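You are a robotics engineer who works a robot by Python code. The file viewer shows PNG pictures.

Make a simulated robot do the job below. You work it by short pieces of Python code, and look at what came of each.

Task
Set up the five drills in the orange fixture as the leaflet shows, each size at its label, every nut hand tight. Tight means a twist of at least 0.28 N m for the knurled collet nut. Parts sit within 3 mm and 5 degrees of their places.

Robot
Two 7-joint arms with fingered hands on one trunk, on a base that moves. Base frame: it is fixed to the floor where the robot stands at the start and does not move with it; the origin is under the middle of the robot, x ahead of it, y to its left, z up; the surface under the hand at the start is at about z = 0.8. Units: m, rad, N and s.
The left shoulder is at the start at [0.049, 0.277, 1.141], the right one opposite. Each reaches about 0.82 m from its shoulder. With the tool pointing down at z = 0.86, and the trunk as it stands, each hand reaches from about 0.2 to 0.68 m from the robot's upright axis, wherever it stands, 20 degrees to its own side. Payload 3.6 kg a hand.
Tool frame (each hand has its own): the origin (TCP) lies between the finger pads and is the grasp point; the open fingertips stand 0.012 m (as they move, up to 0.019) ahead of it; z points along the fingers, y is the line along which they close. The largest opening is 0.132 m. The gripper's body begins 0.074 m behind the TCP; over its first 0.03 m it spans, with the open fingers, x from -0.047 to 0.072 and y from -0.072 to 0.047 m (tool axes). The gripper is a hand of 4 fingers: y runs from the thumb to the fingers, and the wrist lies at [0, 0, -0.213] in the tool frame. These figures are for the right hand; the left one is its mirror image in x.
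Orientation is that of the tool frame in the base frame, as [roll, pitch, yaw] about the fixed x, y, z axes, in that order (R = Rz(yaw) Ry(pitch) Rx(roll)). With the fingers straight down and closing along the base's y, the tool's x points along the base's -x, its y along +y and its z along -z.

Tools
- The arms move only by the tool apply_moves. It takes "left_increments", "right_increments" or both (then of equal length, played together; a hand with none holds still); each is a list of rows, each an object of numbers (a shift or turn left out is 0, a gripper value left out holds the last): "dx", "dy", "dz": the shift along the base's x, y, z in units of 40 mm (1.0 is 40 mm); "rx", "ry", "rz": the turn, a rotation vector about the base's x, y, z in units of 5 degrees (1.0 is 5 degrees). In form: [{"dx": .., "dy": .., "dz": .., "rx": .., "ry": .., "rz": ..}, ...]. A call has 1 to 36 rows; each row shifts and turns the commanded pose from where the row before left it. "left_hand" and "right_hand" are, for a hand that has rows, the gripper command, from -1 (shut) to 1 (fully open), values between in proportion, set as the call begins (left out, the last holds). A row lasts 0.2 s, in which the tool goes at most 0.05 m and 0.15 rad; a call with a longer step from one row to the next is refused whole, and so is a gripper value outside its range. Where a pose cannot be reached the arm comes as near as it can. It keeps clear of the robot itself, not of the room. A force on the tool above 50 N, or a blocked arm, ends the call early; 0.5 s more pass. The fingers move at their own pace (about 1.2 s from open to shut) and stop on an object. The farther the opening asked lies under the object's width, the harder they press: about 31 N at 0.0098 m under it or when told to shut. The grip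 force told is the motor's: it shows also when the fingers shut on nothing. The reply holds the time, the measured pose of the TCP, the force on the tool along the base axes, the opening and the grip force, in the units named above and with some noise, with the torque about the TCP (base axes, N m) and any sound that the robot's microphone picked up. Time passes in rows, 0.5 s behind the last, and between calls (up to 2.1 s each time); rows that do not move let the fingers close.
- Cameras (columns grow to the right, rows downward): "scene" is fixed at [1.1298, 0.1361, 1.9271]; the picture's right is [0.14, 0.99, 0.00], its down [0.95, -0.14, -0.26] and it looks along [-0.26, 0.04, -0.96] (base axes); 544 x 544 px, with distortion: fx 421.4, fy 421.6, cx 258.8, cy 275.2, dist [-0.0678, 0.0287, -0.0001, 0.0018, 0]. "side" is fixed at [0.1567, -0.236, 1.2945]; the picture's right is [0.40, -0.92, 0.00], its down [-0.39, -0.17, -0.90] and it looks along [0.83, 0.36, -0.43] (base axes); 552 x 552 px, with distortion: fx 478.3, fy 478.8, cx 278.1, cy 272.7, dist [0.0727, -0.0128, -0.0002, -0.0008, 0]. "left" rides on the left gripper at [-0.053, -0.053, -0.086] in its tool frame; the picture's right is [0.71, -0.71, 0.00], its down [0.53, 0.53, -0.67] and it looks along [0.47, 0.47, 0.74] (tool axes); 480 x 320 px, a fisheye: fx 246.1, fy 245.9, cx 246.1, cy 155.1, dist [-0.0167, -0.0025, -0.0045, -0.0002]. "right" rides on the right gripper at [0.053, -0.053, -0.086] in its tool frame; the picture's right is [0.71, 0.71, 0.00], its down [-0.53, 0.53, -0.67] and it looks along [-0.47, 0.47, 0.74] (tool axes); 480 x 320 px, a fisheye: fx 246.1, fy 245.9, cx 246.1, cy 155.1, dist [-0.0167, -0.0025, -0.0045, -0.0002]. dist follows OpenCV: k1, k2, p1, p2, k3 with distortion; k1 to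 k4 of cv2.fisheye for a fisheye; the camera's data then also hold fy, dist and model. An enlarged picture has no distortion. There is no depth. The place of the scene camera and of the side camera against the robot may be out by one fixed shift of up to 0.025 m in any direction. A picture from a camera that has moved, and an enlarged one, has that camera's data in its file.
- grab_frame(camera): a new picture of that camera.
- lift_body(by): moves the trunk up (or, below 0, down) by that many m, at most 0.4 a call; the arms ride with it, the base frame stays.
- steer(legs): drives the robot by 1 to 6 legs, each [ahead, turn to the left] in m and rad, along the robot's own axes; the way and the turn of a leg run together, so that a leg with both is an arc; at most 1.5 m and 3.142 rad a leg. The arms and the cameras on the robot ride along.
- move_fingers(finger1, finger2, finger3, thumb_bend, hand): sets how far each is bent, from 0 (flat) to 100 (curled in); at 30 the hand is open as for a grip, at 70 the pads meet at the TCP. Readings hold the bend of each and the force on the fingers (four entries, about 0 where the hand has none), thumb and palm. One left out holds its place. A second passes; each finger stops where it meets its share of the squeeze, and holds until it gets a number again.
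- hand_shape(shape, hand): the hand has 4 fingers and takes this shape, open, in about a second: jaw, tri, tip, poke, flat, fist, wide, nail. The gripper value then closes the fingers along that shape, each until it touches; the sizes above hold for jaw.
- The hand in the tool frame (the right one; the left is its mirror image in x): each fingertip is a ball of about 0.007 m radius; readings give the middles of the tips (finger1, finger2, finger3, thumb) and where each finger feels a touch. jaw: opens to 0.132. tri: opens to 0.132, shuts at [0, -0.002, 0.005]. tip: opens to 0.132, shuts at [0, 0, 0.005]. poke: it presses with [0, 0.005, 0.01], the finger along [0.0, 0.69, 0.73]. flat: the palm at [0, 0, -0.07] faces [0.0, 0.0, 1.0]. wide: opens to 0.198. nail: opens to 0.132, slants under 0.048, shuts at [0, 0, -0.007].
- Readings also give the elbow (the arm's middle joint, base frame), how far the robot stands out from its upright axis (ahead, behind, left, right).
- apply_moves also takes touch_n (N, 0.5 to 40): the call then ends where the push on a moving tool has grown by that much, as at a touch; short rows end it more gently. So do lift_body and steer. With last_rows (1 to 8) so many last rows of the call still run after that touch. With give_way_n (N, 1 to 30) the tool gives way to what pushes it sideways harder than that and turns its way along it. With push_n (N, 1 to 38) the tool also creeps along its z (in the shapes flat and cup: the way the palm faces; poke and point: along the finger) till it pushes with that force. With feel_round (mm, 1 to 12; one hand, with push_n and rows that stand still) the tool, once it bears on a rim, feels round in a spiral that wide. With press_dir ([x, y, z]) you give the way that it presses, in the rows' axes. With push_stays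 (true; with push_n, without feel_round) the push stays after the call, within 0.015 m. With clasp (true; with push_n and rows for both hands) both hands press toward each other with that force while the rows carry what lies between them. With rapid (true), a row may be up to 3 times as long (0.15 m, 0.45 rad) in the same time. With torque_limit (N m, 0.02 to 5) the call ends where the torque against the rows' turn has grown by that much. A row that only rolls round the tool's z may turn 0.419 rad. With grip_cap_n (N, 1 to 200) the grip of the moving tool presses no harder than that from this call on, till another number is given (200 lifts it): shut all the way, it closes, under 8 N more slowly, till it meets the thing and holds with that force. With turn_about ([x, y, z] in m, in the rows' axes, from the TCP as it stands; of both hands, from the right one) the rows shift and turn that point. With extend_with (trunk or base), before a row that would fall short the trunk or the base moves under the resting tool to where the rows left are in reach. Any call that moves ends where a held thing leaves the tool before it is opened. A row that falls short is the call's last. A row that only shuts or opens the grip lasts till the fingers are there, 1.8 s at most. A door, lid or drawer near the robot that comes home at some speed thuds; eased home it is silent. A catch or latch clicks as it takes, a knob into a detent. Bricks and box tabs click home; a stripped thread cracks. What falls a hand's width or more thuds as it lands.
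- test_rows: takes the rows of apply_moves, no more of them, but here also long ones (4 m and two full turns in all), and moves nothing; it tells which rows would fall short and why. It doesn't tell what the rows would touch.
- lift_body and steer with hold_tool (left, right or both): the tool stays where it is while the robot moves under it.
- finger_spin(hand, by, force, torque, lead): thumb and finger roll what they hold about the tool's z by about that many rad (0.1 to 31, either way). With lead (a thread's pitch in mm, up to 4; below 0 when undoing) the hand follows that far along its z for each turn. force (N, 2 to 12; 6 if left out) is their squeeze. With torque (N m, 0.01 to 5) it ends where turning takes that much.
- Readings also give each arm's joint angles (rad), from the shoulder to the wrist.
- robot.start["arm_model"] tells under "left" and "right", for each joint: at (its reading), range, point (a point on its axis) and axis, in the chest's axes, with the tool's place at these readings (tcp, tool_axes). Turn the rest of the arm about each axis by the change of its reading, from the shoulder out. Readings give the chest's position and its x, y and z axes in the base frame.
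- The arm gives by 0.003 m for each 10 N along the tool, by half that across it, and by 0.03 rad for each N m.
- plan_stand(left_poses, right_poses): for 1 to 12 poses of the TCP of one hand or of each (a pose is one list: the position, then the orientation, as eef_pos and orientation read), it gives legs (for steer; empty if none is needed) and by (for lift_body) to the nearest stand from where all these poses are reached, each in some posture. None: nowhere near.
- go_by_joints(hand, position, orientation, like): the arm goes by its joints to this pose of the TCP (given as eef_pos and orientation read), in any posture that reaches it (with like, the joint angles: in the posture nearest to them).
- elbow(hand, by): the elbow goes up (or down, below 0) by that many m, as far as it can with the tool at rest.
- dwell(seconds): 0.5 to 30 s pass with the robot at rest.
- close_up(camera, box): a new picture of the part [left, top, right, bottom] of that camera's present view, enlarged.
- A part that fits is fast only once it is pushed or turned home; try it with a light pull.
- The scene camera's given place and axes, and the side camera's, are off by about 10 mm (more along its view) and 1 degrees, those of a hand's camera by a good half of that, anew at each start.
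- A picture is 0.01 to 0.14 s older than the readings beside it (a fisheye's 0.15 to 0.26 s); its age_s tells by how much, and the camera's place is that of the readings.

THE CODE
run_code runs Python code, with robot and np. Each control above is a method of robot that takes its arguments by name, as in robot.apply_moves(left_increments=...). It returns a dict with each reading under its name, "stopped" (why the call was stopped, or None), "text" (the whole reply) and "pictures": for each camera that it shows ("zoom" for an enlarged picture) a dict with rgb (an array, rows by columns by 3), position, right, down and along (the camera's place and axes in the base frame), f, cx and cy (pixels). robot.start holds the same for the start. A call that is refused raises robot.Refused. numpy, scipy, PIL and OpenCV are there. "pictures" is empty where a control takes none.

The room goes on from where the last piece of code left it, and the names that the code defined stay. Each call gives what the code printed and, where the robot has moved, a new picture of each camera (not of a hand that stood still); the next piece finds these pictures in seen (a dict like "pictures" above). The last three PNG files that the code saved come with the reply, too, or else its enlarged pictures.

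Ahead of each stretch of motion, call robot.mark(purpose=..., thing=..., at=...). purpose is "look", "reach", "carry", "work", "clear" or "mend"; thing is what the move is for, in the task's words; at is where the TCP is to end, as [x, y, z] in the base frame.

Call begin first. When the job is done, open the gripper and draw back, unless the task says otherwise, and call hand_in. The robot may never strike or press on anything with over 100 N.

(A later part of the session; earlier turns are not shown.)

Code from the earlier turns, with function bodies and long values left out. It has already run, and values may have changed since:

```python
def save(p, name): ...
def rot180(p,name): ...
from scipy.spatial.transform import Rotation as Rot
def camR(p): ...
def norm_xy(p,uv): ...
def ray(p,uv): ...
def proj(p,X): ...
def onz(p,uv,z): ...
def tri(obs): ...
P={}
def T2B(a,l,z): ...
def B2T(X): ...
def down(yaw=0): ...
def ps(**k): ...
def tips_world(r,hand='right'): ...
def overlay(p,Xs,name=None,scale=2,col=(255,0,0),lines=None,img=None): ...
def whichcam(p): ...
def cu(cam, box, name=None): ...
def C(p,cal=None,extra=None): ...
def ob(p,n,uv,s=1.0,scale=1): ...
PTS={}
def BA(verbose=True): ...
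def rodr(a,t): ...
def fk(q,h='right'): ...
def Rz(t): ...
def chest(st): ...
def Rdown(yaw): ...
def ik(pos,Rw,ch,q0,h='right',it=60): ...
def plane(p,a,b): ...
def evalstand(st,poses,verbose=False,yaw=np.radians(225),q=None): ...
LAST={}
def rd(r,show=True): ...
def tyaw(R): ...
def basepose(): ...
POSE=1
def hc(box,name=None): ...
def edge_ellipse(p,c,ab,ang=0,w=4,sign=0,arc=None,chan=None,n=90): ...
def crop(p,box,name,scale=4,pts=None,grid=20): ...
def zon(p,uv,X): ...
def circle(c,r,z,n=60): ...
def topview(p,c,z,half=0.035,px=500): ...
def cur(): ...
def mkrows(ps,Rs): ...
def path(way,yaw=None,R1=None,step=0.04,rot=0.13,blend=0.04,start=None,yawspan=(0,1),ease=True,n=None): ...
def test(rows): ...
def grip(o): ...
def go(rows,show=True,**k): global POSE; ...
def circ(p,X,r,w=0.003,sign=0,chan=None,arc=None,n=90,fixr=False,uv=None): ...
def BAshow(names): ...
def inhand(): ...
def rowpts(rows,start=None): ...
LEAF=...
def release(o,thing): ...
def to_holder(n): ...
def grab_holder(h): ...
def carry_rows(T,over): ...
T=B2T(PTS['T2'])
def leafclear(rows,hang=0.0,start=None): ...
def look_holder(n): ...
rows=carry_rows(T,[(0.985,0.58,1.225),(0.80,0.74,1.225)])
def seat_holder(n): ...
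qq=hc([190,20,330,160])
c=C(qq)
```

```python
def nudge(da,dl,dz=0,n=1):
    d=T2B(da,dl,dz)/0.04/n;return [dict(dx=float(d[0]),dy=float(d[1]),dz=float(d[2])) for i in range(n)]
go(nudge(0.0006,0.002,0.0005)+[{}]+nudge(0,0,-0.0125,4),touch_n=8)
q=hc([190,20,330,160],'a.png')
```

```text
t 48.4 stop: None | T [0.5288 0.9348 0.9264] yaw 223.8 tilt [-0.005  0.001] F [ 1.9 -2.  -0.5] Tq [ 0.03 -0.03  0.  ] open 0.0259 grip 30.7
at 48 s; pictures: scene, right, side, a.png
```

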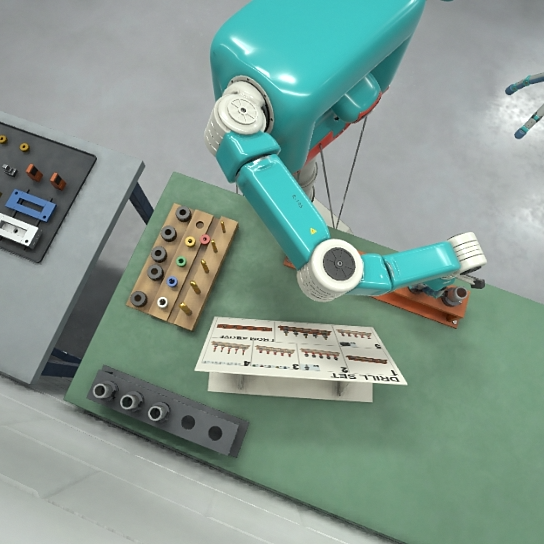

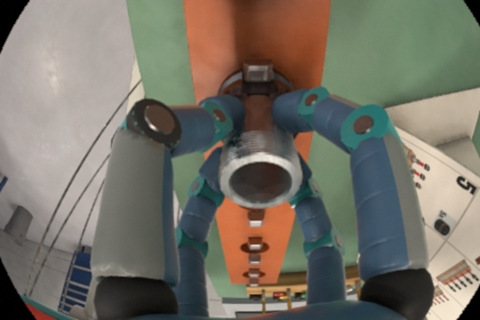

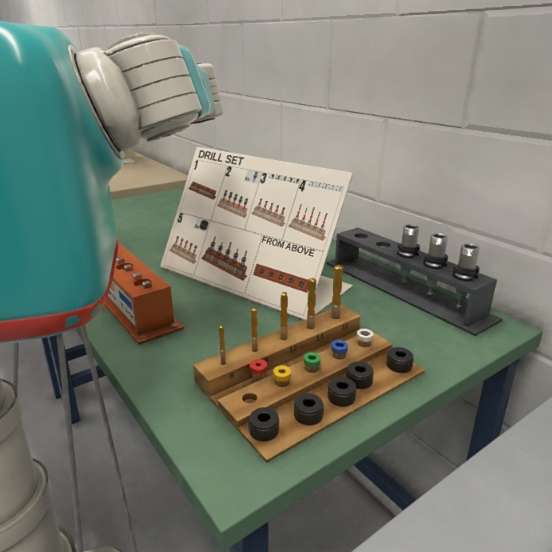

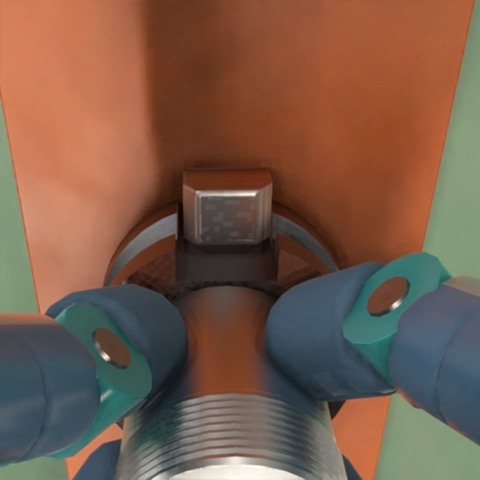

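```python
def fetch_holder(n,via):
    h=B2T(PTS[n]);c=B2T(cur()[0])
    rows=path([(c[0],c[1],1.04)]+via+[(h[0],h[1],1.05),(h[0],h[1],0.97)],yaw=225,blend=0.06)
    test(rows);print(leafclear(rows,0.012));assert leafclear(rows,0.012)>0.025
    robot.mark(purpose='reach',thing='tool holder',at=list(T2B(h[0],h[1],0.927)))
    go(rows);go(path([(h[0],h[1],0.927)],yaw=225,n=2))
    go([{}],right_hand=-1);print(LAST['right_finger forces'],inhand())
    assert 0.022<LAST['right_opening']<0.03 and LAST['right_grip_force']>12
release(0.062,'tool holder in T2')
fetch_holder('h3',[(0.76,0.72,1.14),(0.95,0.56,1.14)])
T=B2T(PTS['T3']);rows=carry_rows(T,[(0.985,0.53,1.225),(0.80,0.69,1.225)]);test(rows);print(leafclear(rows,0.112))
assert leafclear(rows,0.112)>0.025
robot.mark(purpose='carry',thing='tool holder to T3',at=list(T2B(T[0],T[1],0.927)))
go(rows);look_holder('T3')
```

```text
t 50.6 stop: None | T [0.5298 0.9325 0.927 ] yaw 223.7 tilt [-0.005  0.001] F [-0.2 -0.1  1. ] Tq [-0.01 -0.    0.  ] open 0.0613 grip 0.1
25 rows: every row is in reach
right fingertips at the last pose, as now bent (base frame): [[1.172, -0.108, 0.962], [1.145, -0.154, 0.962], [1.099, -0.128, 0.962], [1.125, -0.082, 0.962]]
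0.025
Traceback (most recent call last):
  File "code35", line 10, in <module>
    fetch_holder('h3',[(0.76,0.72,1.14),(0.95,0.56,1.14)])
    ~~~~~~~~~~~~^^^^^^^^^^^^^^^^^^^^^^^^^^^^^^^^^^^^^^^^^^
  File "code35", line 4, in fetch_holder
    test(rows);print(leafclear(rows,0.012));assert leafclear(rows,0.012)>0.025
                                                   ^^^^^^^^^^^^^^^^^^^^^^^^^^^
AssertionError
at 51 s; pictures: scene, right, side
```

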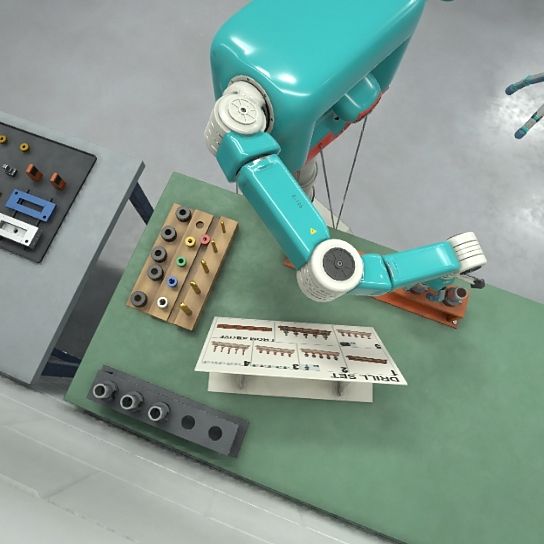

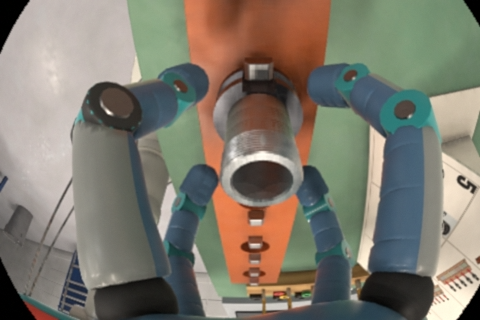

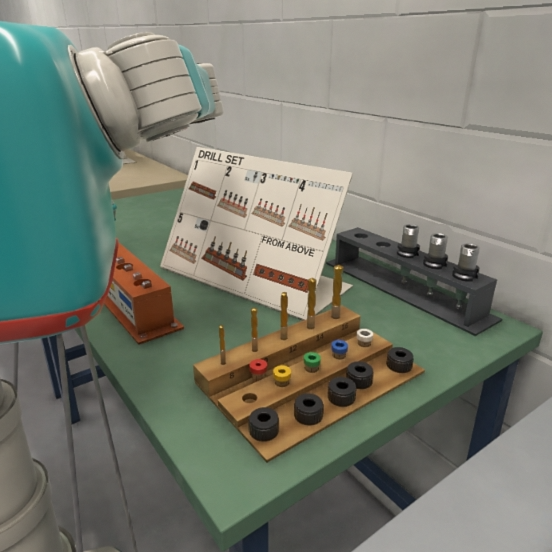

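```python
fetch_holder('h3',[(0.76,0.72,1.15),(0.96,0.55,1.15)])
T=B2T(PTS['T3']);rows=carry_rows(T,[(0.99,0.52,1.23),(0.80,0.69,1.23)]);test(rows);print(leafclear(rows,0.112))
assert leafclear(rows,0.112)>0.02
robot.mark(purpose='carry',thing='tool holder to T3',at=list(T2B(T[0],T[1],0.927)))
go(rows);look_holder('T3')
```

```text
25 rows: every row is in reach
right fingertips at the last pose, as now bent (base frame): [[1.171, -0.108, 0.962], [1.145, -0.154, 0.962], [1.099, -0.128, 0.962], [1.125, -0.082, 0.962]]
0.035
t 56.1 stop: None | T [1.0453 0.4626 0.9682] yaw 225.1 tilt [0.002 0.003] F [ 0.6 -0.6  0. ] Tq [-0.   -0.01 -0.04] open 0.0615 grip 0.1
t 56.9 stop: None | T [1.0437 0.4591 0.925 ] yaw 225.1 tilt [0.002 0.003] F [-0.2  0.2  0.1] Tq [-0.01  0.02  0.  ] open 0.0615 grip 0.0
t 58.8 stop: None | T [1.0437 0.4593 0.9249] yaw 225.2 tilt [0.002 0.003] F [-1.1  0.1  0.2] Tq [0.02 0.   0.01] open 0.0257 grip 31.2
[18.9, 20.9, 19.2, 0.0, 22.0, 0.1] [0.0014 0.0007 0.    ]
29 rows: every row is in reach
right fingertips at the last pose, as now bent (base frame): [[0.895, 0.472, 1.017], [0.88, 0.449, 1.016], [0.859, 0.463, 1.016], [0.871, 0.485, 1.016]]
0.04
t 65.1 stop: None | T [0.5274 0.839  1.0188] yaw 224.4 tilt [ 0.    -0.005] F [-0.3  0.4 -6.3] Tq [ 0.   -0.01  0.02] open 0.0259 grip 30.9
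hole [0.5302 0.8433 0.8866] 0.016249278912293275 63
holder by fingers [0.5291 0.8392 1.0188]
top [0.5296 0.8395 1.0393] 0.01234198356626978 59
at 65 s; pictures: scene, right, side, a.png
```

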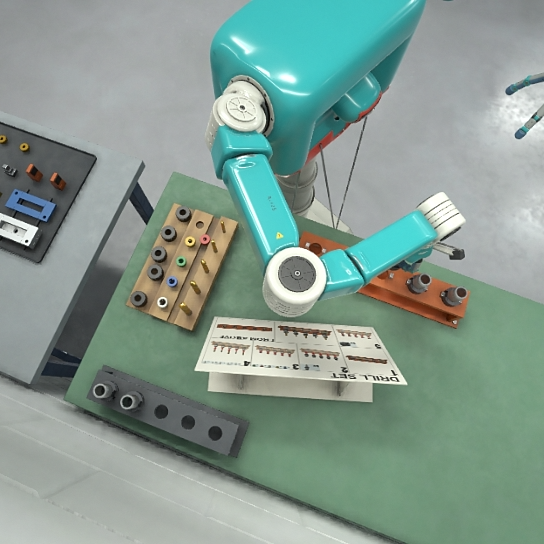

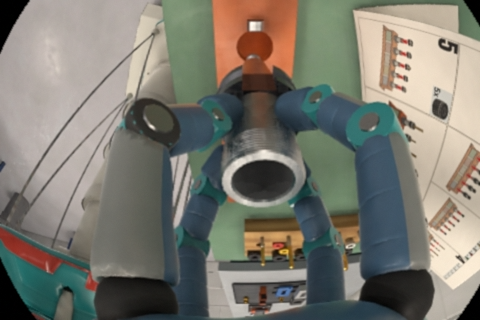

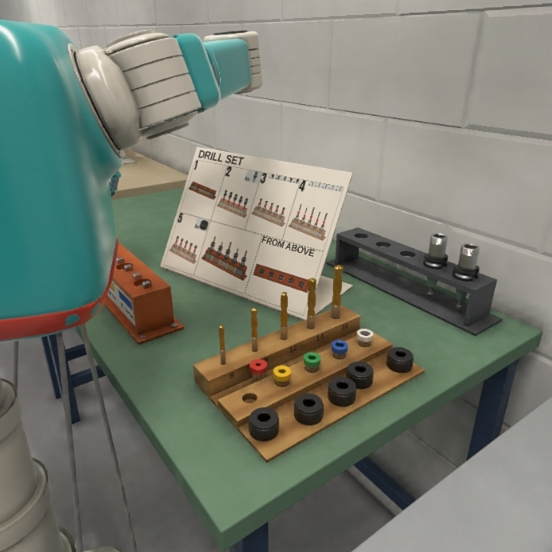

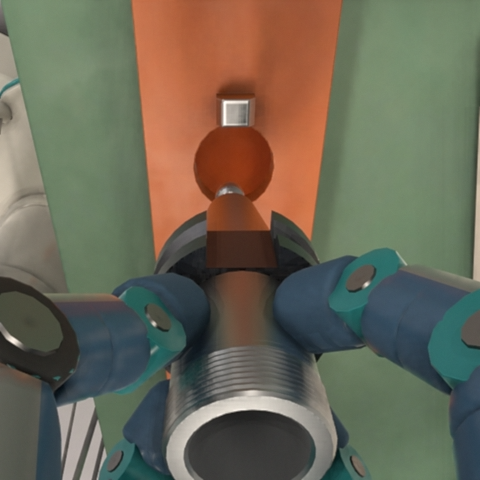

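```python
def lower_holder(T):
    p,R=cur();off=B2T(R@inhand());tx,ty=T[0]-off[0],T[1]-off[1]
    go(path([(tx,ty,1.0),(tx,ty,0.942)],step=0.022,blend=0.01))
    q=hc([190,20,330,160]);crop(q,(130,90,340,330),'a.png',4);return q
q=lower_holder((0.5310,0.8430))
```

```text
t 66.6 stop: None | T [0.5297 0.8443 0.9444] yaw 224.3 tilt [-0.003  0.003] F [-0.6  0.  -5.8] Tq [0.04 0.01 0.  ] open 0.0259 grip 30.4
at 67 s; pictures: scene, right, side, a.png
```

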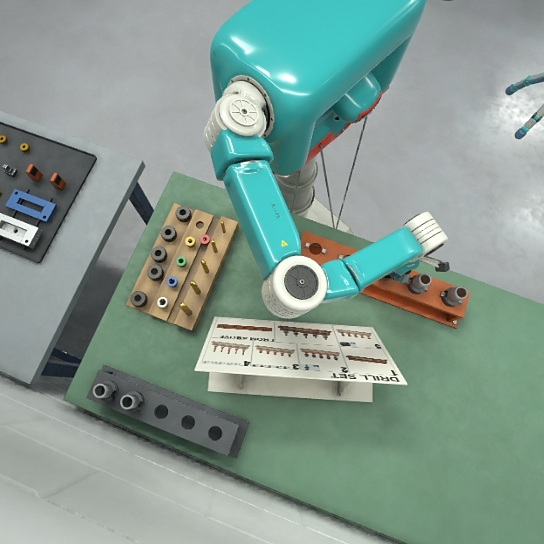

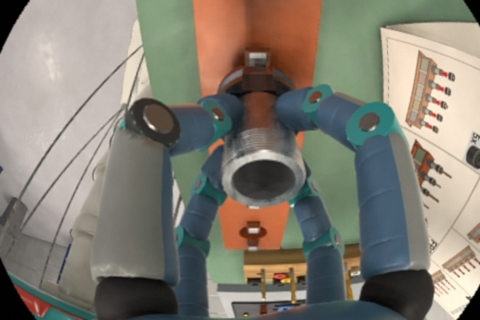

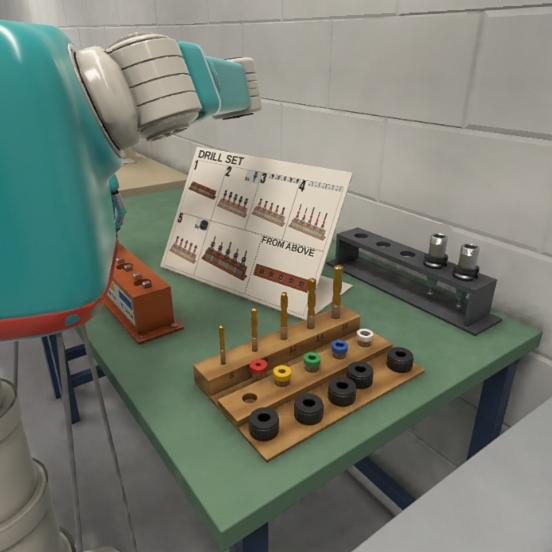

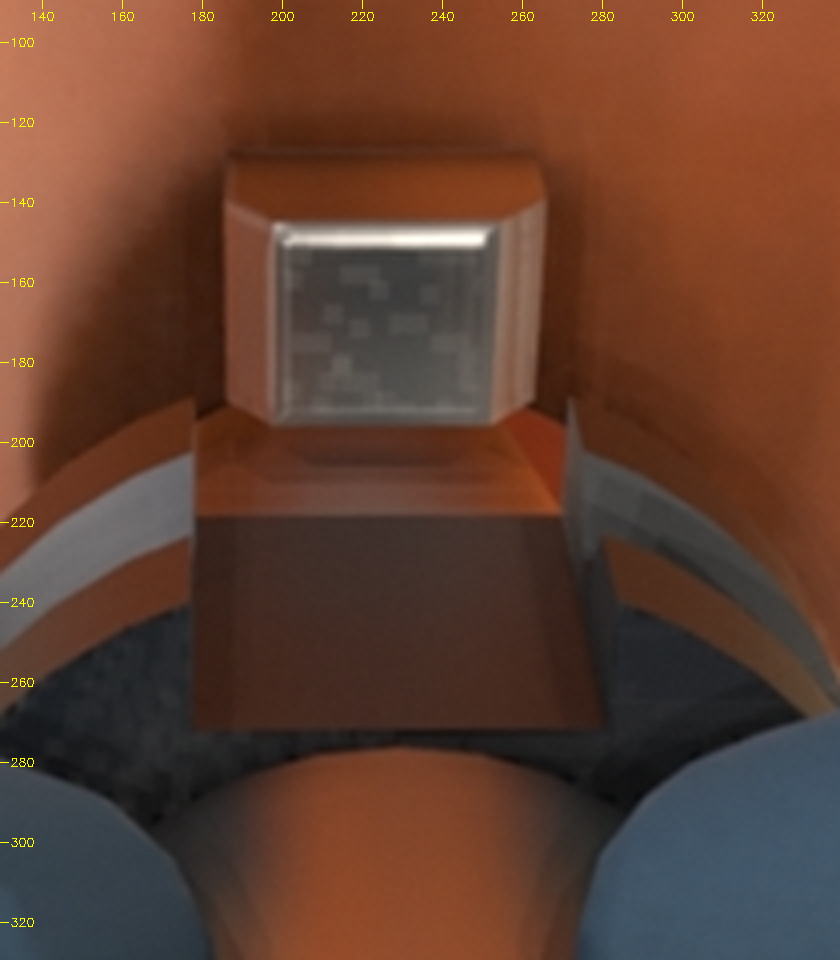

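```python
def finish_holder(q,key,slot,zg):
    c=C(q);z=B2T(cur()[0])[2]
    k=B2T(onz(c,key,0.896));s=B2T(onz(c,slot,z-(zg-0.887)));print(k,s,'gap',k[1]-s[1])
    da=np.clip(k[0]-s[0],-0.002,0.002);dl=np.clip(k[1]-s[1]-0.0013,-0.002,0.002)
    go(nudge(da,dl,-0.003)+nudge(0,0,zg-0.004-z+0.003,5),touch_n=8)
    hc([190,20,330,160],'a.png')
finish_holder(q,(225,195.5),(225,218.5),0.925)
```

```text
[0.5316 0.8612 0.896 ] [0.5313 0.8614 0.9064] gap -0.00019014008054762943
t 68.6 stop: stopped in row 6 (right hand): the force on the tool changed by as much as was asked; the commanded pose now lies on the row's line, as far along as the tool got | T [0.5286 0.843  0.9247] yaw 224.3 tilt [-0.     0.002] F [ 0.6 -2.8 -2.5] Tq [-0.05 -0.07 -0.01] open 0.0259 grip 31.1
at 69 s; pictures: scene, right, side, a.png
```

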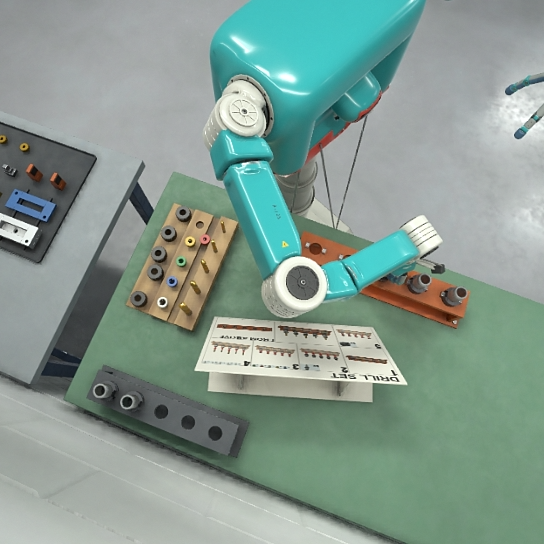

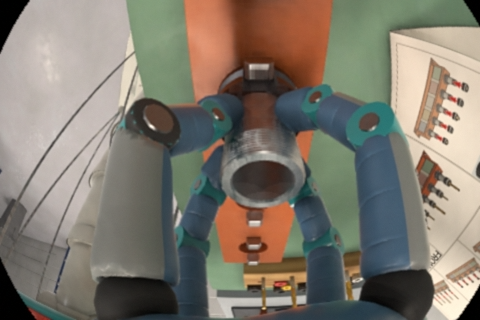

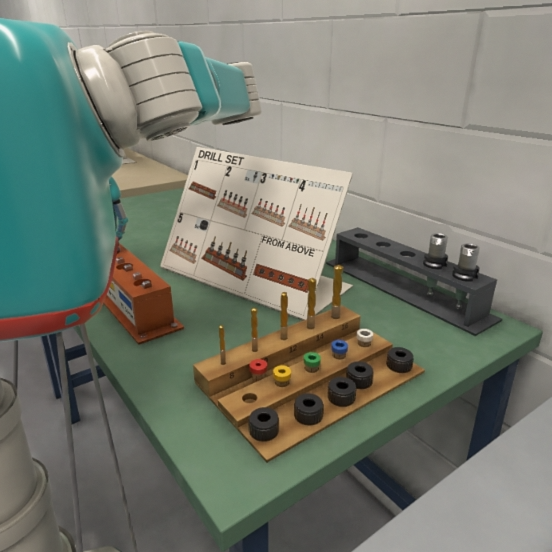

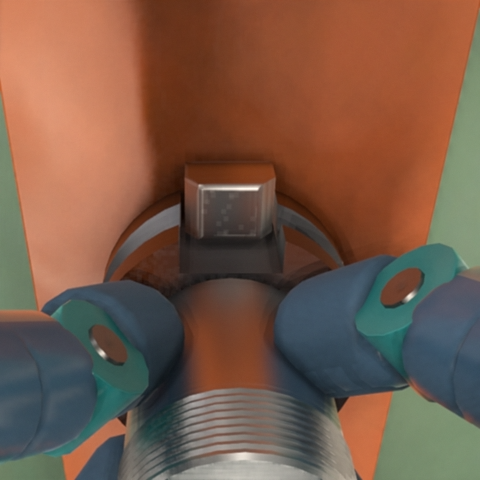

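```python
release(0.062,'tool holder in T3')
fetch_holder('h2',[(0.76,0.66,1.15),(0.96,0.49,1.15)])
zg=B2T(cur()[0])[2]
T=B2T(PTS['T4']);rows=carry_rows(T,[(0.99,0.47,1.225),(0.80,0.66,1.225)]);test(rows);print(leafclear(rows,0.112))
```

```text
t 70.4 stop: None | T [0.5283 0.8432 0.9243] yaw 224.3 tilt [-0.003  0.003] F [1.  0.3 0.6] Tq [0.02 0.   0.  ] open 0.0622 grip 0.0
25 rows: every row is in reach
right fingertips at the last pose, as now bent (base frame): [[1.14, -0.17, 0.965], [1.113, -0.216, 0.965], [1.067, -0.19, 0.965], [1.093, -0.143, 0.965]]
0.036
t 75.8 stop: None | T [1.0451 0.389  0.9694] yaw 224.8 tilt [-0.005 -0.005] F [ 0.4 -0.2 -0.1] Tq [-0.04 -0.01 -0.01] open 0.0625 grip 0.0
t 76.7 stop: None | T [1.0452 0.3935 0.9286] yaw 224.8 tilt [ 0.004 -0.004] F [0.3 0.5 0.1] Tq [-0.01  0.    0.05] open 0.0625 grip 0.0
t 79.0 stop: None | T [1.0447 0.3939 0.927 ] yaw 224.9 tilt [ 0.003 -0.002] F [1.  0.  0.7] Tq [0.02 0.01 0.  ] open 0.0274 grip 21.8
[24.4, 24.6, 24.1, 0.0, 26.5, 0.0] [-0.001   0.0018  0.    ]
29 rows: every row is in reach
right fingertips at the last pose, as now bent (base frame): [[0.855, 0.394, 1.017], [0.843, 0.37, 1.017], [0.819, 0.385, 1.017], [0.833, 0.406, 1.017]]
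0.035
at 79 s; pictures: scene, right, side
```

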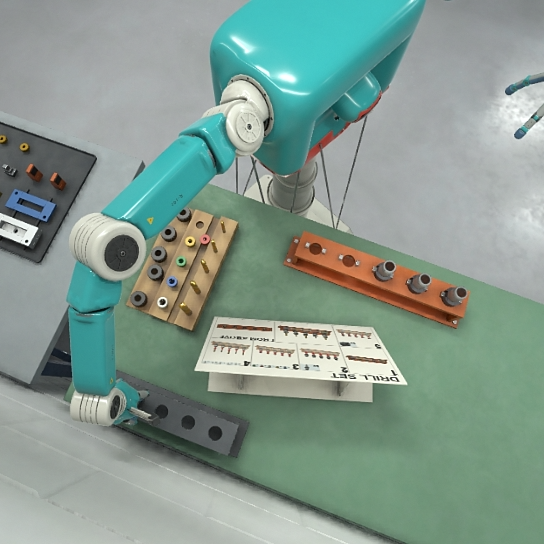

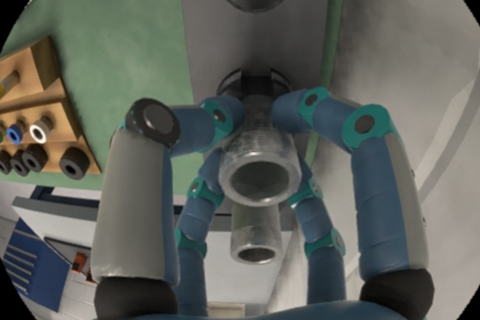

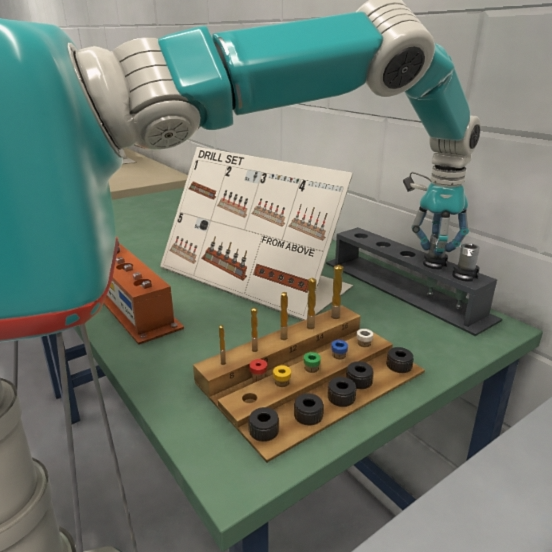

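```python
robot.mark(purpose='carry',thing='tool holder to T4',at=list(T2B(T[0],T[1],0.927)))
go(rows);look_holder('T4')
assert np.linalg.norm(B2T(cur()[0])[:2]-T[:2])<0.008
q=lower_holder((0.5317,0.7520))
```

```text
t 85.2 stop: None | T [0.5351 0.7539 1.0211] yaw 224.5 tilt [0.001 0.002] F [-0.3  0.2 -5.5] Tq [ 0.02  0.02 -0.03] open 0.0273 grip 30.6
hole [0.5303 0.7538 0.8877] 0.016034793284519715 62
holder by fingers [0.5356 0.7519 1.0211]
top [0.5355 0.7527 1.0416] 0.011714835485832846 59
t 86.7 stop: None | T [0.5279 0.7537 0.9408] yaw 224.5 tilt [0.003 0.   ] F [ 1.   0.3 -5.8] Tq [-0.02 -0.04  0.03] open 0.0273 grip 31.1
at 87 s; pictures: scene, right, side, a.png
```

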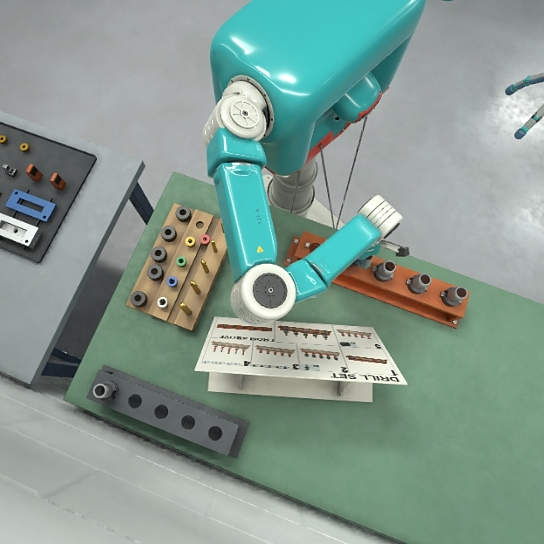

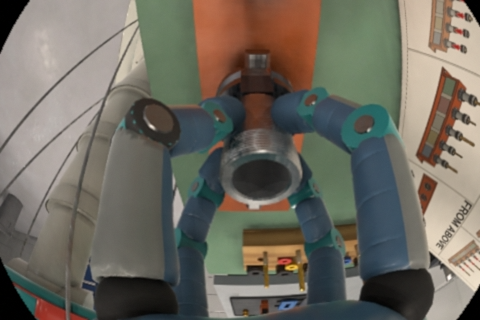

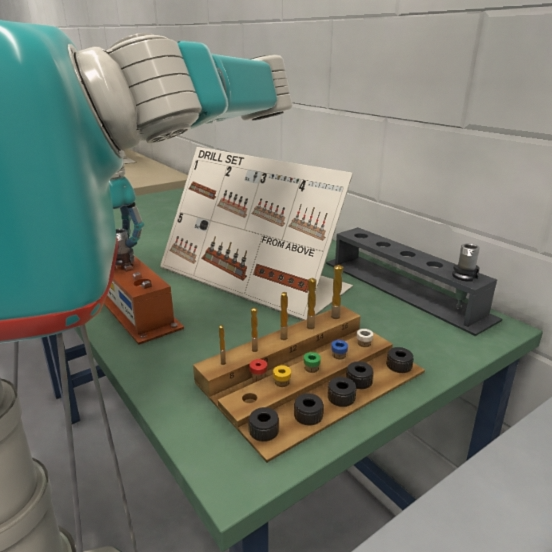

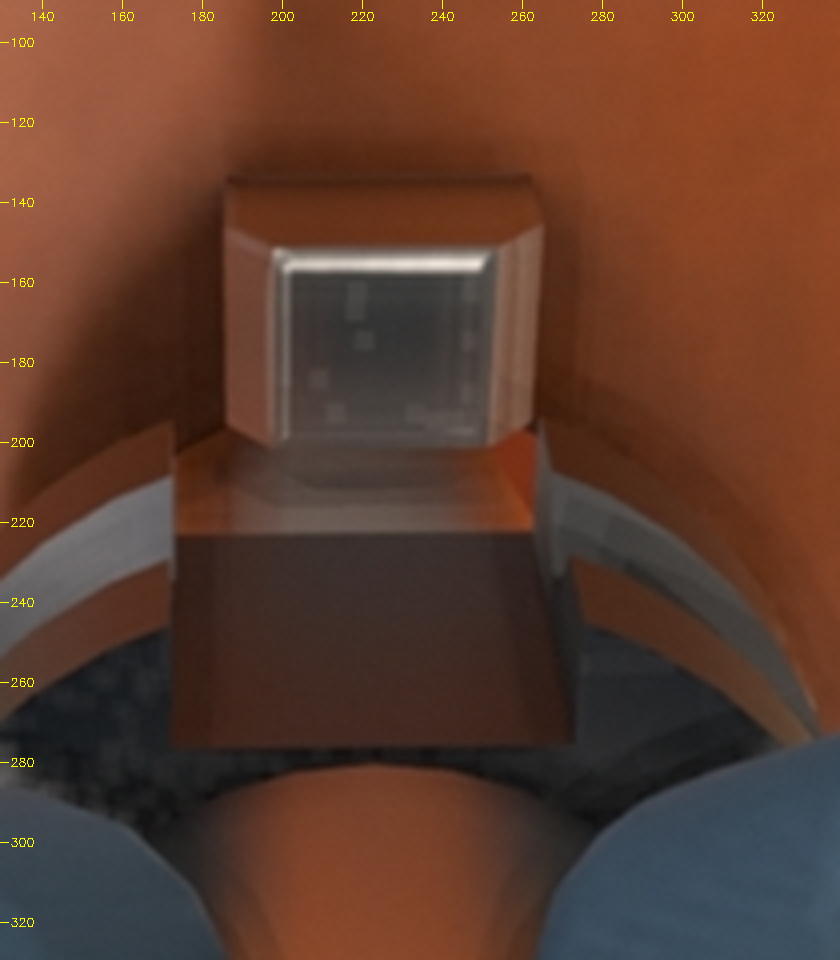

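```python
finish_holder(q,(225,201),(218.5,222.7),zg)
ph2=[(0.545,0.284,0.825),(0.545,0.284,0.97),(0.812,0.273,0.825),(0.812,0.273,1.0),(0.798,0.415,0.92),(0.798,0.415,1.05),(0.558,0.415,0.89),(0.558,0.415,1.05),(0.58,0.55,1.12),(0.531,0.66,1.12),(0.531,0.66,0.925),(0.531,1.02,0.94),(0.531,1.02,1.10)]
out=[]
for phi in np.radians([5,10,15,20]):
  for l0 in [0.73,0.755,0.78]:
   for a0 in [0.16,0.18,0.2]:
    for lift in [0.05,0.10]:
        st=(a0,l0,phi,lift);out.append((evalstand(st,ph2,yaw=np.radians(135)),st))
out.sort(key=lambda x:-x[0])
for o in out[:10]: print(round(o[0],2),np.round(o[1],3))
evalstand(out[0][1],ph2,True,yaw=np.radians(135))
```

```text
[0.5302 0.7711 0.896 ] [0.529  0.7692 0.9008] gap 0.0018930872639748575
t 88.7 stop: stopped in row 6 (right hand): the force on the tool changed by as much as was asked; the commanded pose now lies on the row's line, as far along as the tool got | T [0.5314 0.7546 0.9278] yaw 224.5 tilt [0.002 0.003] F [ 1.5 -1.4 -1.8] Tq [-0.04 -0.02 -0.03] open 0.0273 grip 31.2
0.15 [0.18  0.755 0.262 0.05 ]
0.14 [0.2   0.78  0.175 0.05 ]
0.14 [0.16  0.755 0.349 0.05 ]
0.13 [0.16  0.73  0.349 0.05 ]
0.13 [0.2   0.755 0.175 0.05 ]
0.12 [0.18  0.78  0.262 0.05 ]
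0.1 [0.16  0.73  0.349 0.1  ]
0.09 [0.2   0.78  0.262 0.1  ]
0.09 [0.2   0.755 0.262 0.05 ]
0.08 [0.18  0.755 0.349 0.05 ]
(0.545, 0.284, 0.825) [ 0.75  1.93 -1.56  2.06 -1.63  0.68 -0.18] 0.0 0.45 elbow [0.38 0.21 1.26]
(0.545, 0.284, 0.97) [ 0.92  2.25 -1.37  2.18 -1.29  1.01 -0.41] 0.0 0.31 elbow [0.3  0.22 1.33]
(0.812, 0.273, 0.825) [ 1.    1.17 -1.31  0.72 -1.35  1.21 -0.82] 0.0 0.27 elbow [0.54 0.31 1.13]
(0.812, 0.273, 1.0) [ 1.31  1.41 -1.36  0.93 -1.35  1.5  -0.73] 0.0 0.48 elbow [0.52 0.29 1.23]
(0.798, 0.415, 0.92) [ 1.27  1.31 -1.42  1.31 -1.42  1.31 -0.27] 0.0 0.7 elbow [0.54 0.3  1.2 ]
(0.798, 0.415, 1.05) [ 1.55  1.38 -1.47  1.3  -1.32  1.54 -0.29] 0.0 0.46 elbow [0.53 0.3  1.26]
(0.558, 0.415, 0.89) [ 1.13  1.83 -1.58  2.35 -1.72  1.02  0.28] 0.0 0.17 elbow [0.41 0.22 1.26]
(0.558, 0.415, 1.05) [ 1.39  2.04 -1.27  2.36 -1.24  1.43  0.1 ] 0.0 0.15 elbow [0.36 0.21 1.3 ]
(0.58, 0.55, 1.12) [ 1.72  1.55 -1.24  2.23 -1.11  1.63  0.55] 0.0 0.29 elbow [0.49 0.28 1.3 ]
(0.531, 0.66, 1.12) [ 1.94  1.2  -1.36  2.25 -1.06  1.5   0.92] 0.0 0.26 elbow [0.54 0.37 1.34]
(0.531, 0.66, 0.925) [ 1.57  1.03 -1.63  2.34 -1.67  1.23  1.11] 0.0 0.17 elbow [0.59 0.39 1.24]
(0.531, 1.02, 0.94) [ 1.8  -0.14 -1.5   0.86 -1.35  1.38  0.8 ] 0.0 0.26 elbow [0.51 0.74 1.2 ]
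(0.531, 1.02, 1.1) [ 2.12 -0.06 -1.45  0.76 -1.08  1.58  0.71] 0.0 0.31 elbow [0.48 0.73 1.3 ]
at 89 s; pictures: scene, right, side, a.png
```

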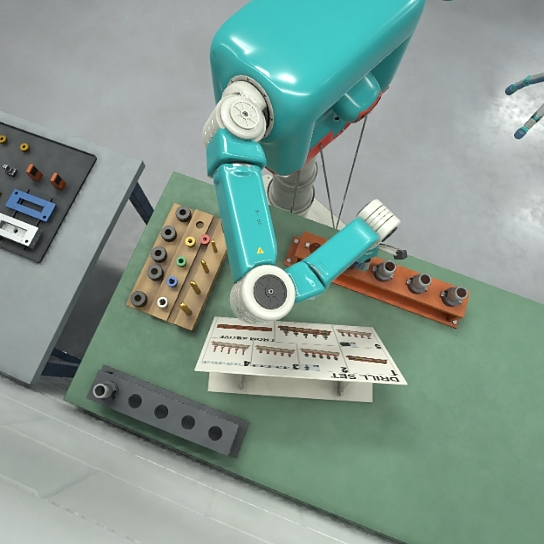

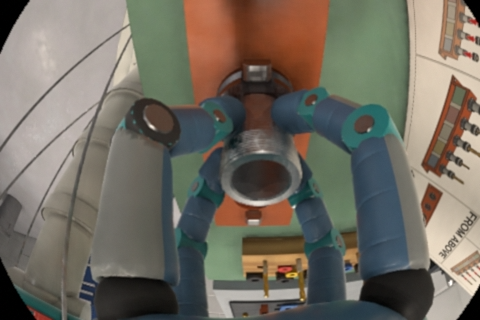

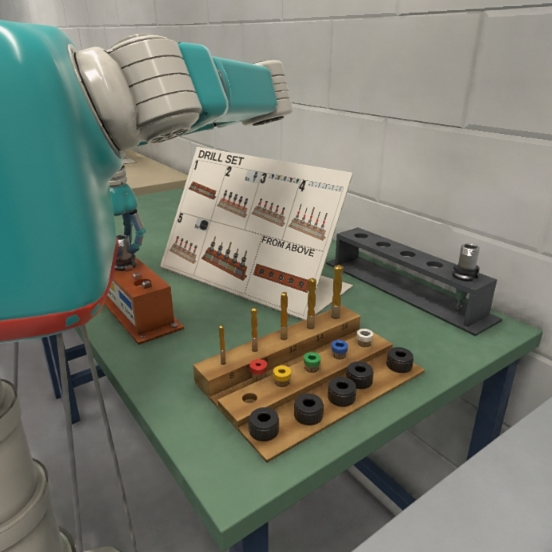

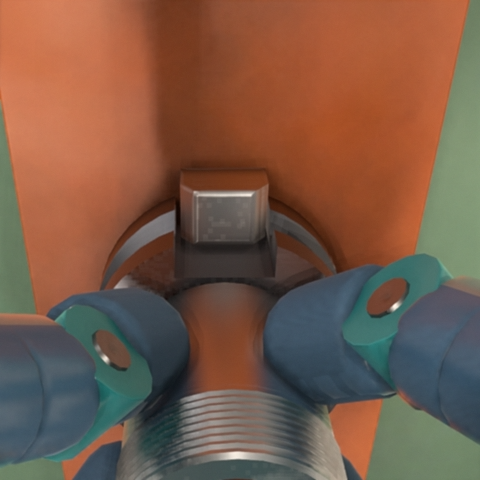

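```python
release(0.062,'tool holder in T4')
fetch_holder('h1',[(0.76,0.62,1.15),(0.97,0.44,1.15)])
zg=B2T(cur()[0])[2]
T=B2T(PTS['T5']);rows=carry_rows(T,[(0.99,0.42,1.22),(0.80,0.63,1.22)]);test(rows);print(leafclear(rows,0.112))
test(rows+nudge(0,0,-0.095,3))
```

```text
t 90.5 stop: None | T [0.5302 0.7552 0.9266] yaw 224.5 tilt [0.001 0.002] F [-0.7 -0.6 -0.1] Tq [-0.   -0.01 -0.01] open 0.0617 grip 0.0
25 rows: every row is in reach
right fingertips at the last pose, as now bent (base frame): [[1.105, -0.23, 0.965], [1.079, -0.276, 0.965], [1.033, -0.249, 0.965], [1.06, -0.204, 0.965]]
0.043
t 96.0 stop: None | T [1.0474 0.3221 0.9704] yaw 224.5 tilt [0.001 0.002] F [-0.2 -0.4 -0.1] Tq [-0.02 -0.   -0.02] open 0.0619 grip 0.1
t 96.9 stop: None | T [1.0471 0.3239 0.9275] yaw 224.9 tilt [0.001 0.   ] F [-0.1  0.8  0.6] Tq [-0.03  0.01 -0.02] open 0.0619 grip 0.0
t 98.8 stop: None | T [1.0467 0.3261 0.9259] yaw 224.9 tilt [0.001 0.   ] F [-0.2 -0.1 -0.6] Tq [-0.   -0.01  0.01] open 0.0271 grip 21.2
[2.4, 2.5, 1.9, 0.0, 1.9, 0.1] [-0.0003 -0.0006  0.    ]
29 rows: every row is in reach
right fingertips at the last pose, as now bent (base frame): [[0.808, 0.314, 1.015], [0.794, 0.289, 1.014], [0.769, 0.303, 1.016], [0.784, 0.329, 1.016]]
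0.035
32 rows: right hand would fall short: row 30, 31, 32 (row 30: joint 1, 2 at its end (1 is at the shoulder); short by 0.021 m and 0.0 rad; another posture of the arm reaches the last pose; with extend_with the robot looks for a place from which the rows are in reach)
right fingertips at the last pose, as now bent (base frame): [[0.808, 0.314, 0.92], [0.794, 0.289, 0.919], [0.769, 0.303, 0.92], [0.784, 0.329, 0.92]]
at 99 s; pictures: scene, right, side
```

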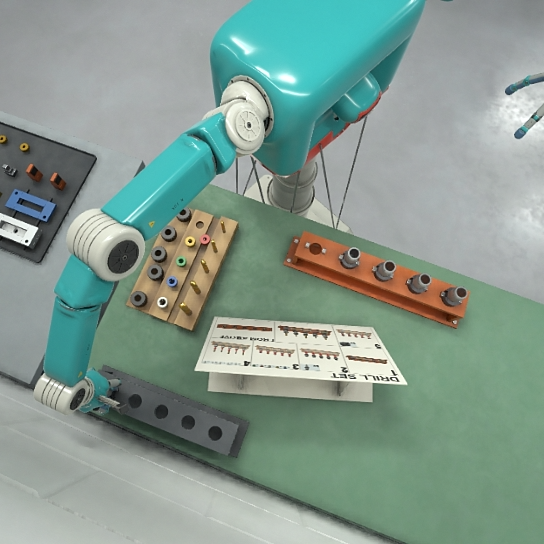

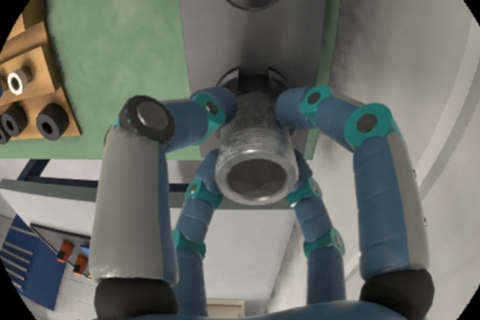

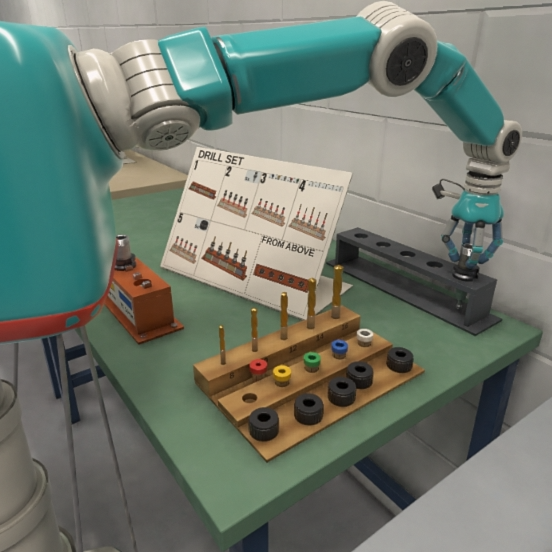

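```python
print(LAST['right_joint angles'])
p,R=cur();c=B2T(p);y=tyaw(R)
lift=[{}]+path([(c[0],c[1],0.96)],n=3);st=(T2B(c[0],c[1],0.96),Rdown(np.radians(y)))
rows=lift+path([(c[0],c[1],1.09),(0.99,0.42,1.22),(0.80,0.63,1.22),(0.56,0.74,1.13)],yaw=y+45,start=st,blend=0.06,yawspan=(0.25,1))
print(leafclear(rows,0.112))
x,yy,hd=LAST['robot x, y, heading']
dL=np.array([x,yy,0])+Rz(hd)@np.array([0.24,0.49,1.14])-np.array(LAST['left_eef_pos'])
w=np.sin(np.linspace(0,np.pi,len(rows)+2)[1:-1]);w/=w.sum()
lrows=[dict(dx=float(dL[0]*k/0.04),dy=float(dL[1]*k/0.04),dz=float(dL[2]*k/0.04),rz=float(30/5*k)) for k in w]
print(robot.test_rows(right_increments=rows,left_increments=lrows)['text'])
st2=(0.18,0.755,np.radians(15),0.10)
evalstand(st2,[(0.531,0.66,1.12),(0.531,0.66,0.925)]+ph2[:8]+ph2[-2:],True,yaw=np.radians(224))
```

```text
[0.908, 1.789, -2.135, 0.894, -0.37, 0.969, -2.393]
0.035
every row is in reach
left fingertips at the last pose, as now bent (base frame): [[0.369, 0.936, 1.136], [0.274, 0.897, 1.136], [0.313, 0.801, 1.136], [0.408, 0.84, 1.136]]
right fingertips at the last pose, as now bent (base frame): [[0.862, 0.381, 1.125], [0.87, 0.353, 1.124], [0.842, 0.345, 1.126], [0.834, 0.374, 1.126]]
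(0.531, 0.66, 1.12) [ 1.76  1.16 -1.31  2.31 -1.22  1.48 -0.56] 0.0 0.2 elbow [0.56 0.37 1.35]
(0.531, 0.66, 0.925) [ 1.39  0.97 -1.61  2.29 -1.83  1.25 -0.44] 0.0 0.22 elbow [0.59 0.39 1.24]
(0.545, 0.284, 0.825) [ 0.83  1.79 -1.76  1.97 -1.74  0.58 -1.65] 0.0 0.55 elbow [0.41 0.21 1.28]
(0.545, 0.284, 0.97) [ 0.97  2.15 -1.54  2.17 -1.43  0.9  -1.89] 0.0 0.34 elbow [0.33 0.21 1.36]
(0.812, 0.273, 0.825) [ 0.98  1.02 -1.39  0.49 -1.25  1.15 -2.49] 0.0 0.04 elbow [0.55 0.34 1.15]
(0.812, 0.273, 1.0) [ 1.23  1.37 -1.4   0.92 -1.31  1.39 -2.29] 0.0 0.47 elbow [0.53 0.29 1.26]
(0.798, 0.415, 0.92) [ 1.2   1.25 -1.45  1.26 -1.44  1.21 -1.84] 0.0 0.79 elbow [0.55 0.31 1.23]
(0.798, 0.415, 1.05) [ 1.43  1.37 -1.44  1.33 -1.35  1.45 -1.83] 0.0 0.56 elbow [0.53 0.3  1.29]
(0.558, 0.415, 0.89) [ 0.98  1.72 -1.57  2.28 -1.86  0.94 -1.21] 0.0 0.24 elbow [0.44 0.22 1.28]
(0.558, 0.415, 1.05) [ 1.24  2.   -1.31  2.39 -1.38  1.28 -1.42] 0.0 0.12 elbow [0.37 0.21 1.34]
(0.531, 1.02, 0.94) [ 1.64 -0.21 -1.43  0.79 -1.55  1.39 -0.77] 0.0 0.2 elbow [0.5  0.74 1.2 ]
(0.531, 1.02, 1.1) [ 1.99 -0.07 -1.4   0.84 -1.24  1.54 -0.78] 0.0 0.33 elbow [0.5  0.73 1.31]
at 99 s; pictures: scene, side
```

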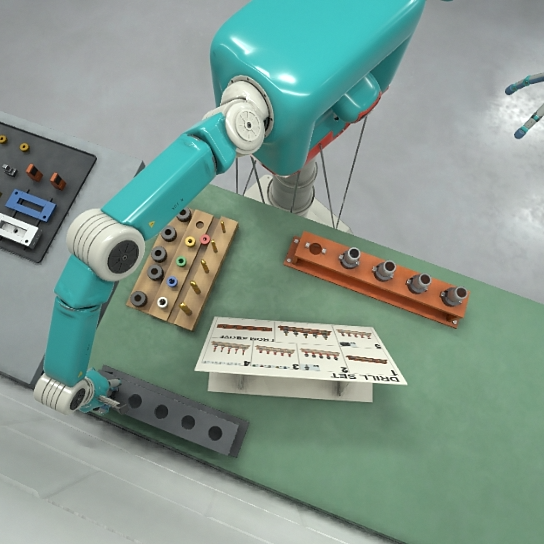

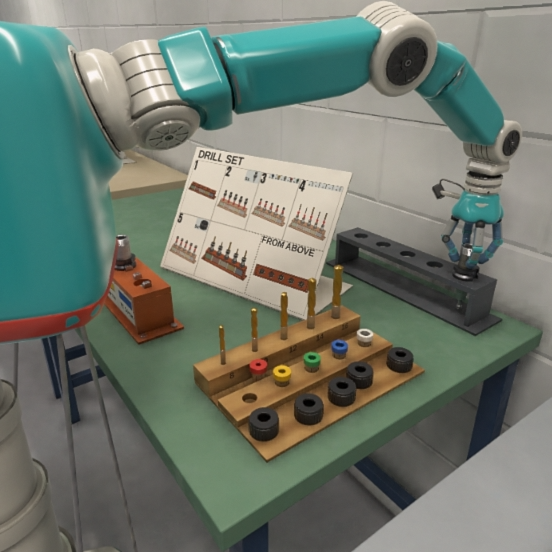

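```python
rows=lift+path([(c[0],c[1],1.09),(0.99,0.42,1.22),(0.80,0.63,1.22),(0.56,0.74,1.13)],yaw=y+51,start=st,blend=0.06,yawspan=(0.25,1))
assert len(rows)==len(lrows)
robot.mark(purpose='carry',thing='tool holder to T5',at=list(T2B(0.531,0.661,0.927)))
go(rows,left_increments=lrows);print(LAST['right_finger forces'],LAST['right_joint angles'])
assert LAST['right_grip_force']>20 and LAST['stopped'] is None
a0,l0,f0=basepose();d=np.array([0.185-a0,0.75-l0]);dl=2*(np.arctan2(d[1],d[0])-np.radians(f0));Rr=np.linalg.norm(d)/2/np.sin(dl/2)
legs=[[float(Rr*dl),float(dl)],[0,float(np.radians(15-f0)-dl)]];print(legs)
POSE+=1;rd(robot.steer(legs=legs));print(basepose(),LAST['right_joint angles'],B2T(LAST['left_eef_pos']))
```

```text
t 105.6 stop: None | T [0.5597 0.7377 1.129 ] yaw 276.4 tilt [0.    0.003] F [-0.3 -0.9 -7.1] Tq [ 0.   -0.02  0.02] open 0.0271 grip 31.7
[27.0, 28.4, 26.9, 0.1, 29.6, 0.0] [1.506, 1.199, -1.049, 2.225, -1.255, 1.667, -0.7]
[[0.2542480213242667, 1.1087823964593393], [0, -2.0180911257545002]]
t 114.5 stop: None | T [0.567  0.669  1.1289] yaw 224.9 tilt [-0.001 -0.   ] F [-0.5  0.4 -6.7] Tq [ 0.01 -0.02 -0.02] open 0.0271 grip 31.3
(np.float64(0.18075109771013387), np.float64(0.7914910490186112), np.float64(15.361463562703259)) [1.503, 1.203, -1.047, 2.225, -1.255, 1.669, -0.705] [0.2783 1.3289 1.1424]
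at 114 s; pictures: scene, right, left, side
```

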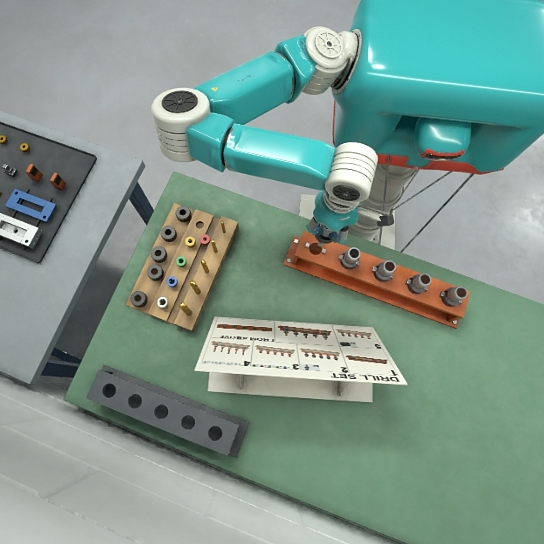

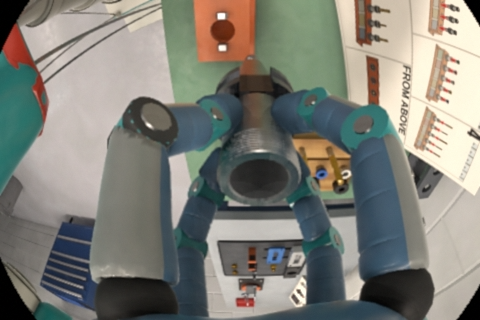

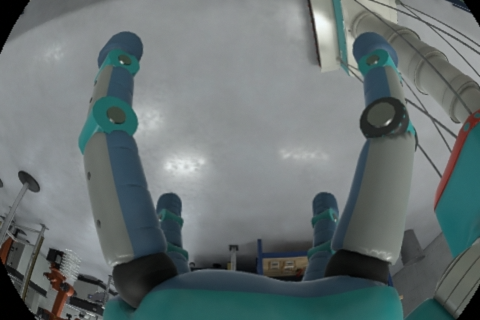

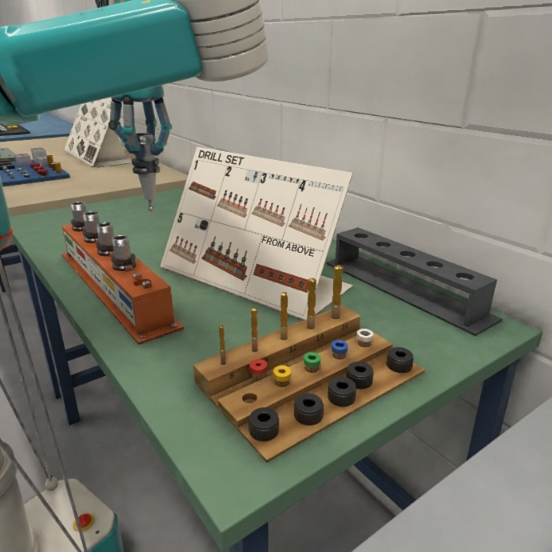

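```python
q=hc([170,0,290,120],'a.png');P['rh_t5a']=q
u,X,r,px=circ(q,PTS['T5'],0.0162,0.004,1,chan=(1,0,-1));print('hole',B2T(X),B2T(PTS['T5']),r,len(px))
P['sd_g5']=cu('side',[95,115,205,225],'b.png')
p,R=cur();print('holder by fingers',B2T(p+R@inhand()))
overlay(C(P['sd_g5']),[p+R@(inhand()+[0,0,z]) for z in (-0.0215,0.005,0.019,0.039,0.111)],'b.png')
st2=(0.181,0.791,np.radians(15.4),0.10)
for lf in (0.10,0.03,-0.02): print(lf,evalstand(st2[:3]+(lf,),ph2,lf==0.03,yaw=np.radians(135)))
```

```text
hole [0.5302 0.6605 0.8883] [0.5315 0.6611 0.8883] 0.016194065245081074 67
holder by fingers [0.5668 0.6687 1.1289]
0.1 -11.698892368383593
(0.545, 0.284, 0.825) [ 0.75  2.01 -1.59  2.   -1.46  0.66 -0.41] 0.0 0.51 elbow [0.37 0.24 1.26]
(0.545, 0.284, 0.97) [ 0.92  2.32 -1.39  2.09 -1.19  1.04 -0.59] 0.0 0.25 elbow [0.29 0.26 1.32]
(0.812, 0.273, 0.825) [ 1.01  1.19 -1.31  0.61 -1.3   1.26 -0.94] 0.0 0.16 elbow [0.54 0.34 1.12]
(0.812, 0.273, 1.0) [ 1.34  1.41 -1.39  0.78 -1.33  1.55 -0.87] 0.0 0.33 elbow [0.53 0.32 1.21]
(0.798, 0.415, 0.92) [ 1.28  1.38 -1.43  1.29 -1.38  1.33 -0.36] 0.0 0.68 elbow [0.53 0.33 1.2 ]
(0.798, 0.415, 1.05) [ 1.58  1.45 -1.49  1.25 -1.3   1.58 -0.39] 0.0 0.42 elbow [0.52 0.33 1.25]
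(0.558, 0.415, 0.89) [ 1.16  1.97 -1.61  2.33 -1.62  1.01  0.09] 0.0 0.19 elbow [0.38 0.25 1.26]
(0.558, 0.415, 1.05) [ 1.36  2.16 -1.24  2.3  -1.19  1.46 -0.06] 0.0 0.22 elbow [0.32 0.25 1.28]
(0.58, 0.55, 1.12) [ 1.66  1.67 -1.13  2.21 -1.07  1.71  0.45] 0.0 0.3 elbow [0.46 0.29 1.28]
(0.531, 0.66, 1.12) [ 1.92  1.34 -1.29  2.28 -1.    1.57  0.85] 0.0 0.23 elbow [0.53 0.37 1.32]
(0.531, 0.66, 0.925) [ 1.54  1.19 -1.57  2.43 -1.63  1.27  1.03] 0.0 0.08 elbow [0.57 0.39 1.22]
(0.531, 1.02, 0.94) [ 1.81  0.04 -1.49  1.16 -1.37  1.37  0.93] 0.0 0.44 elbow [0.54 0.74 1.2 ]
(0.531, 1.02, 1.1) [ 2.12  0.13 -1.44  1.04 -1.06  1.55  0.81] 0.0 0.46 elbow [0.51 0.73 1.3 ]
0.03 0.07962557674212789
-0.02 0.07140675407012065
at 114 s; pictures: a.png, b.png
```

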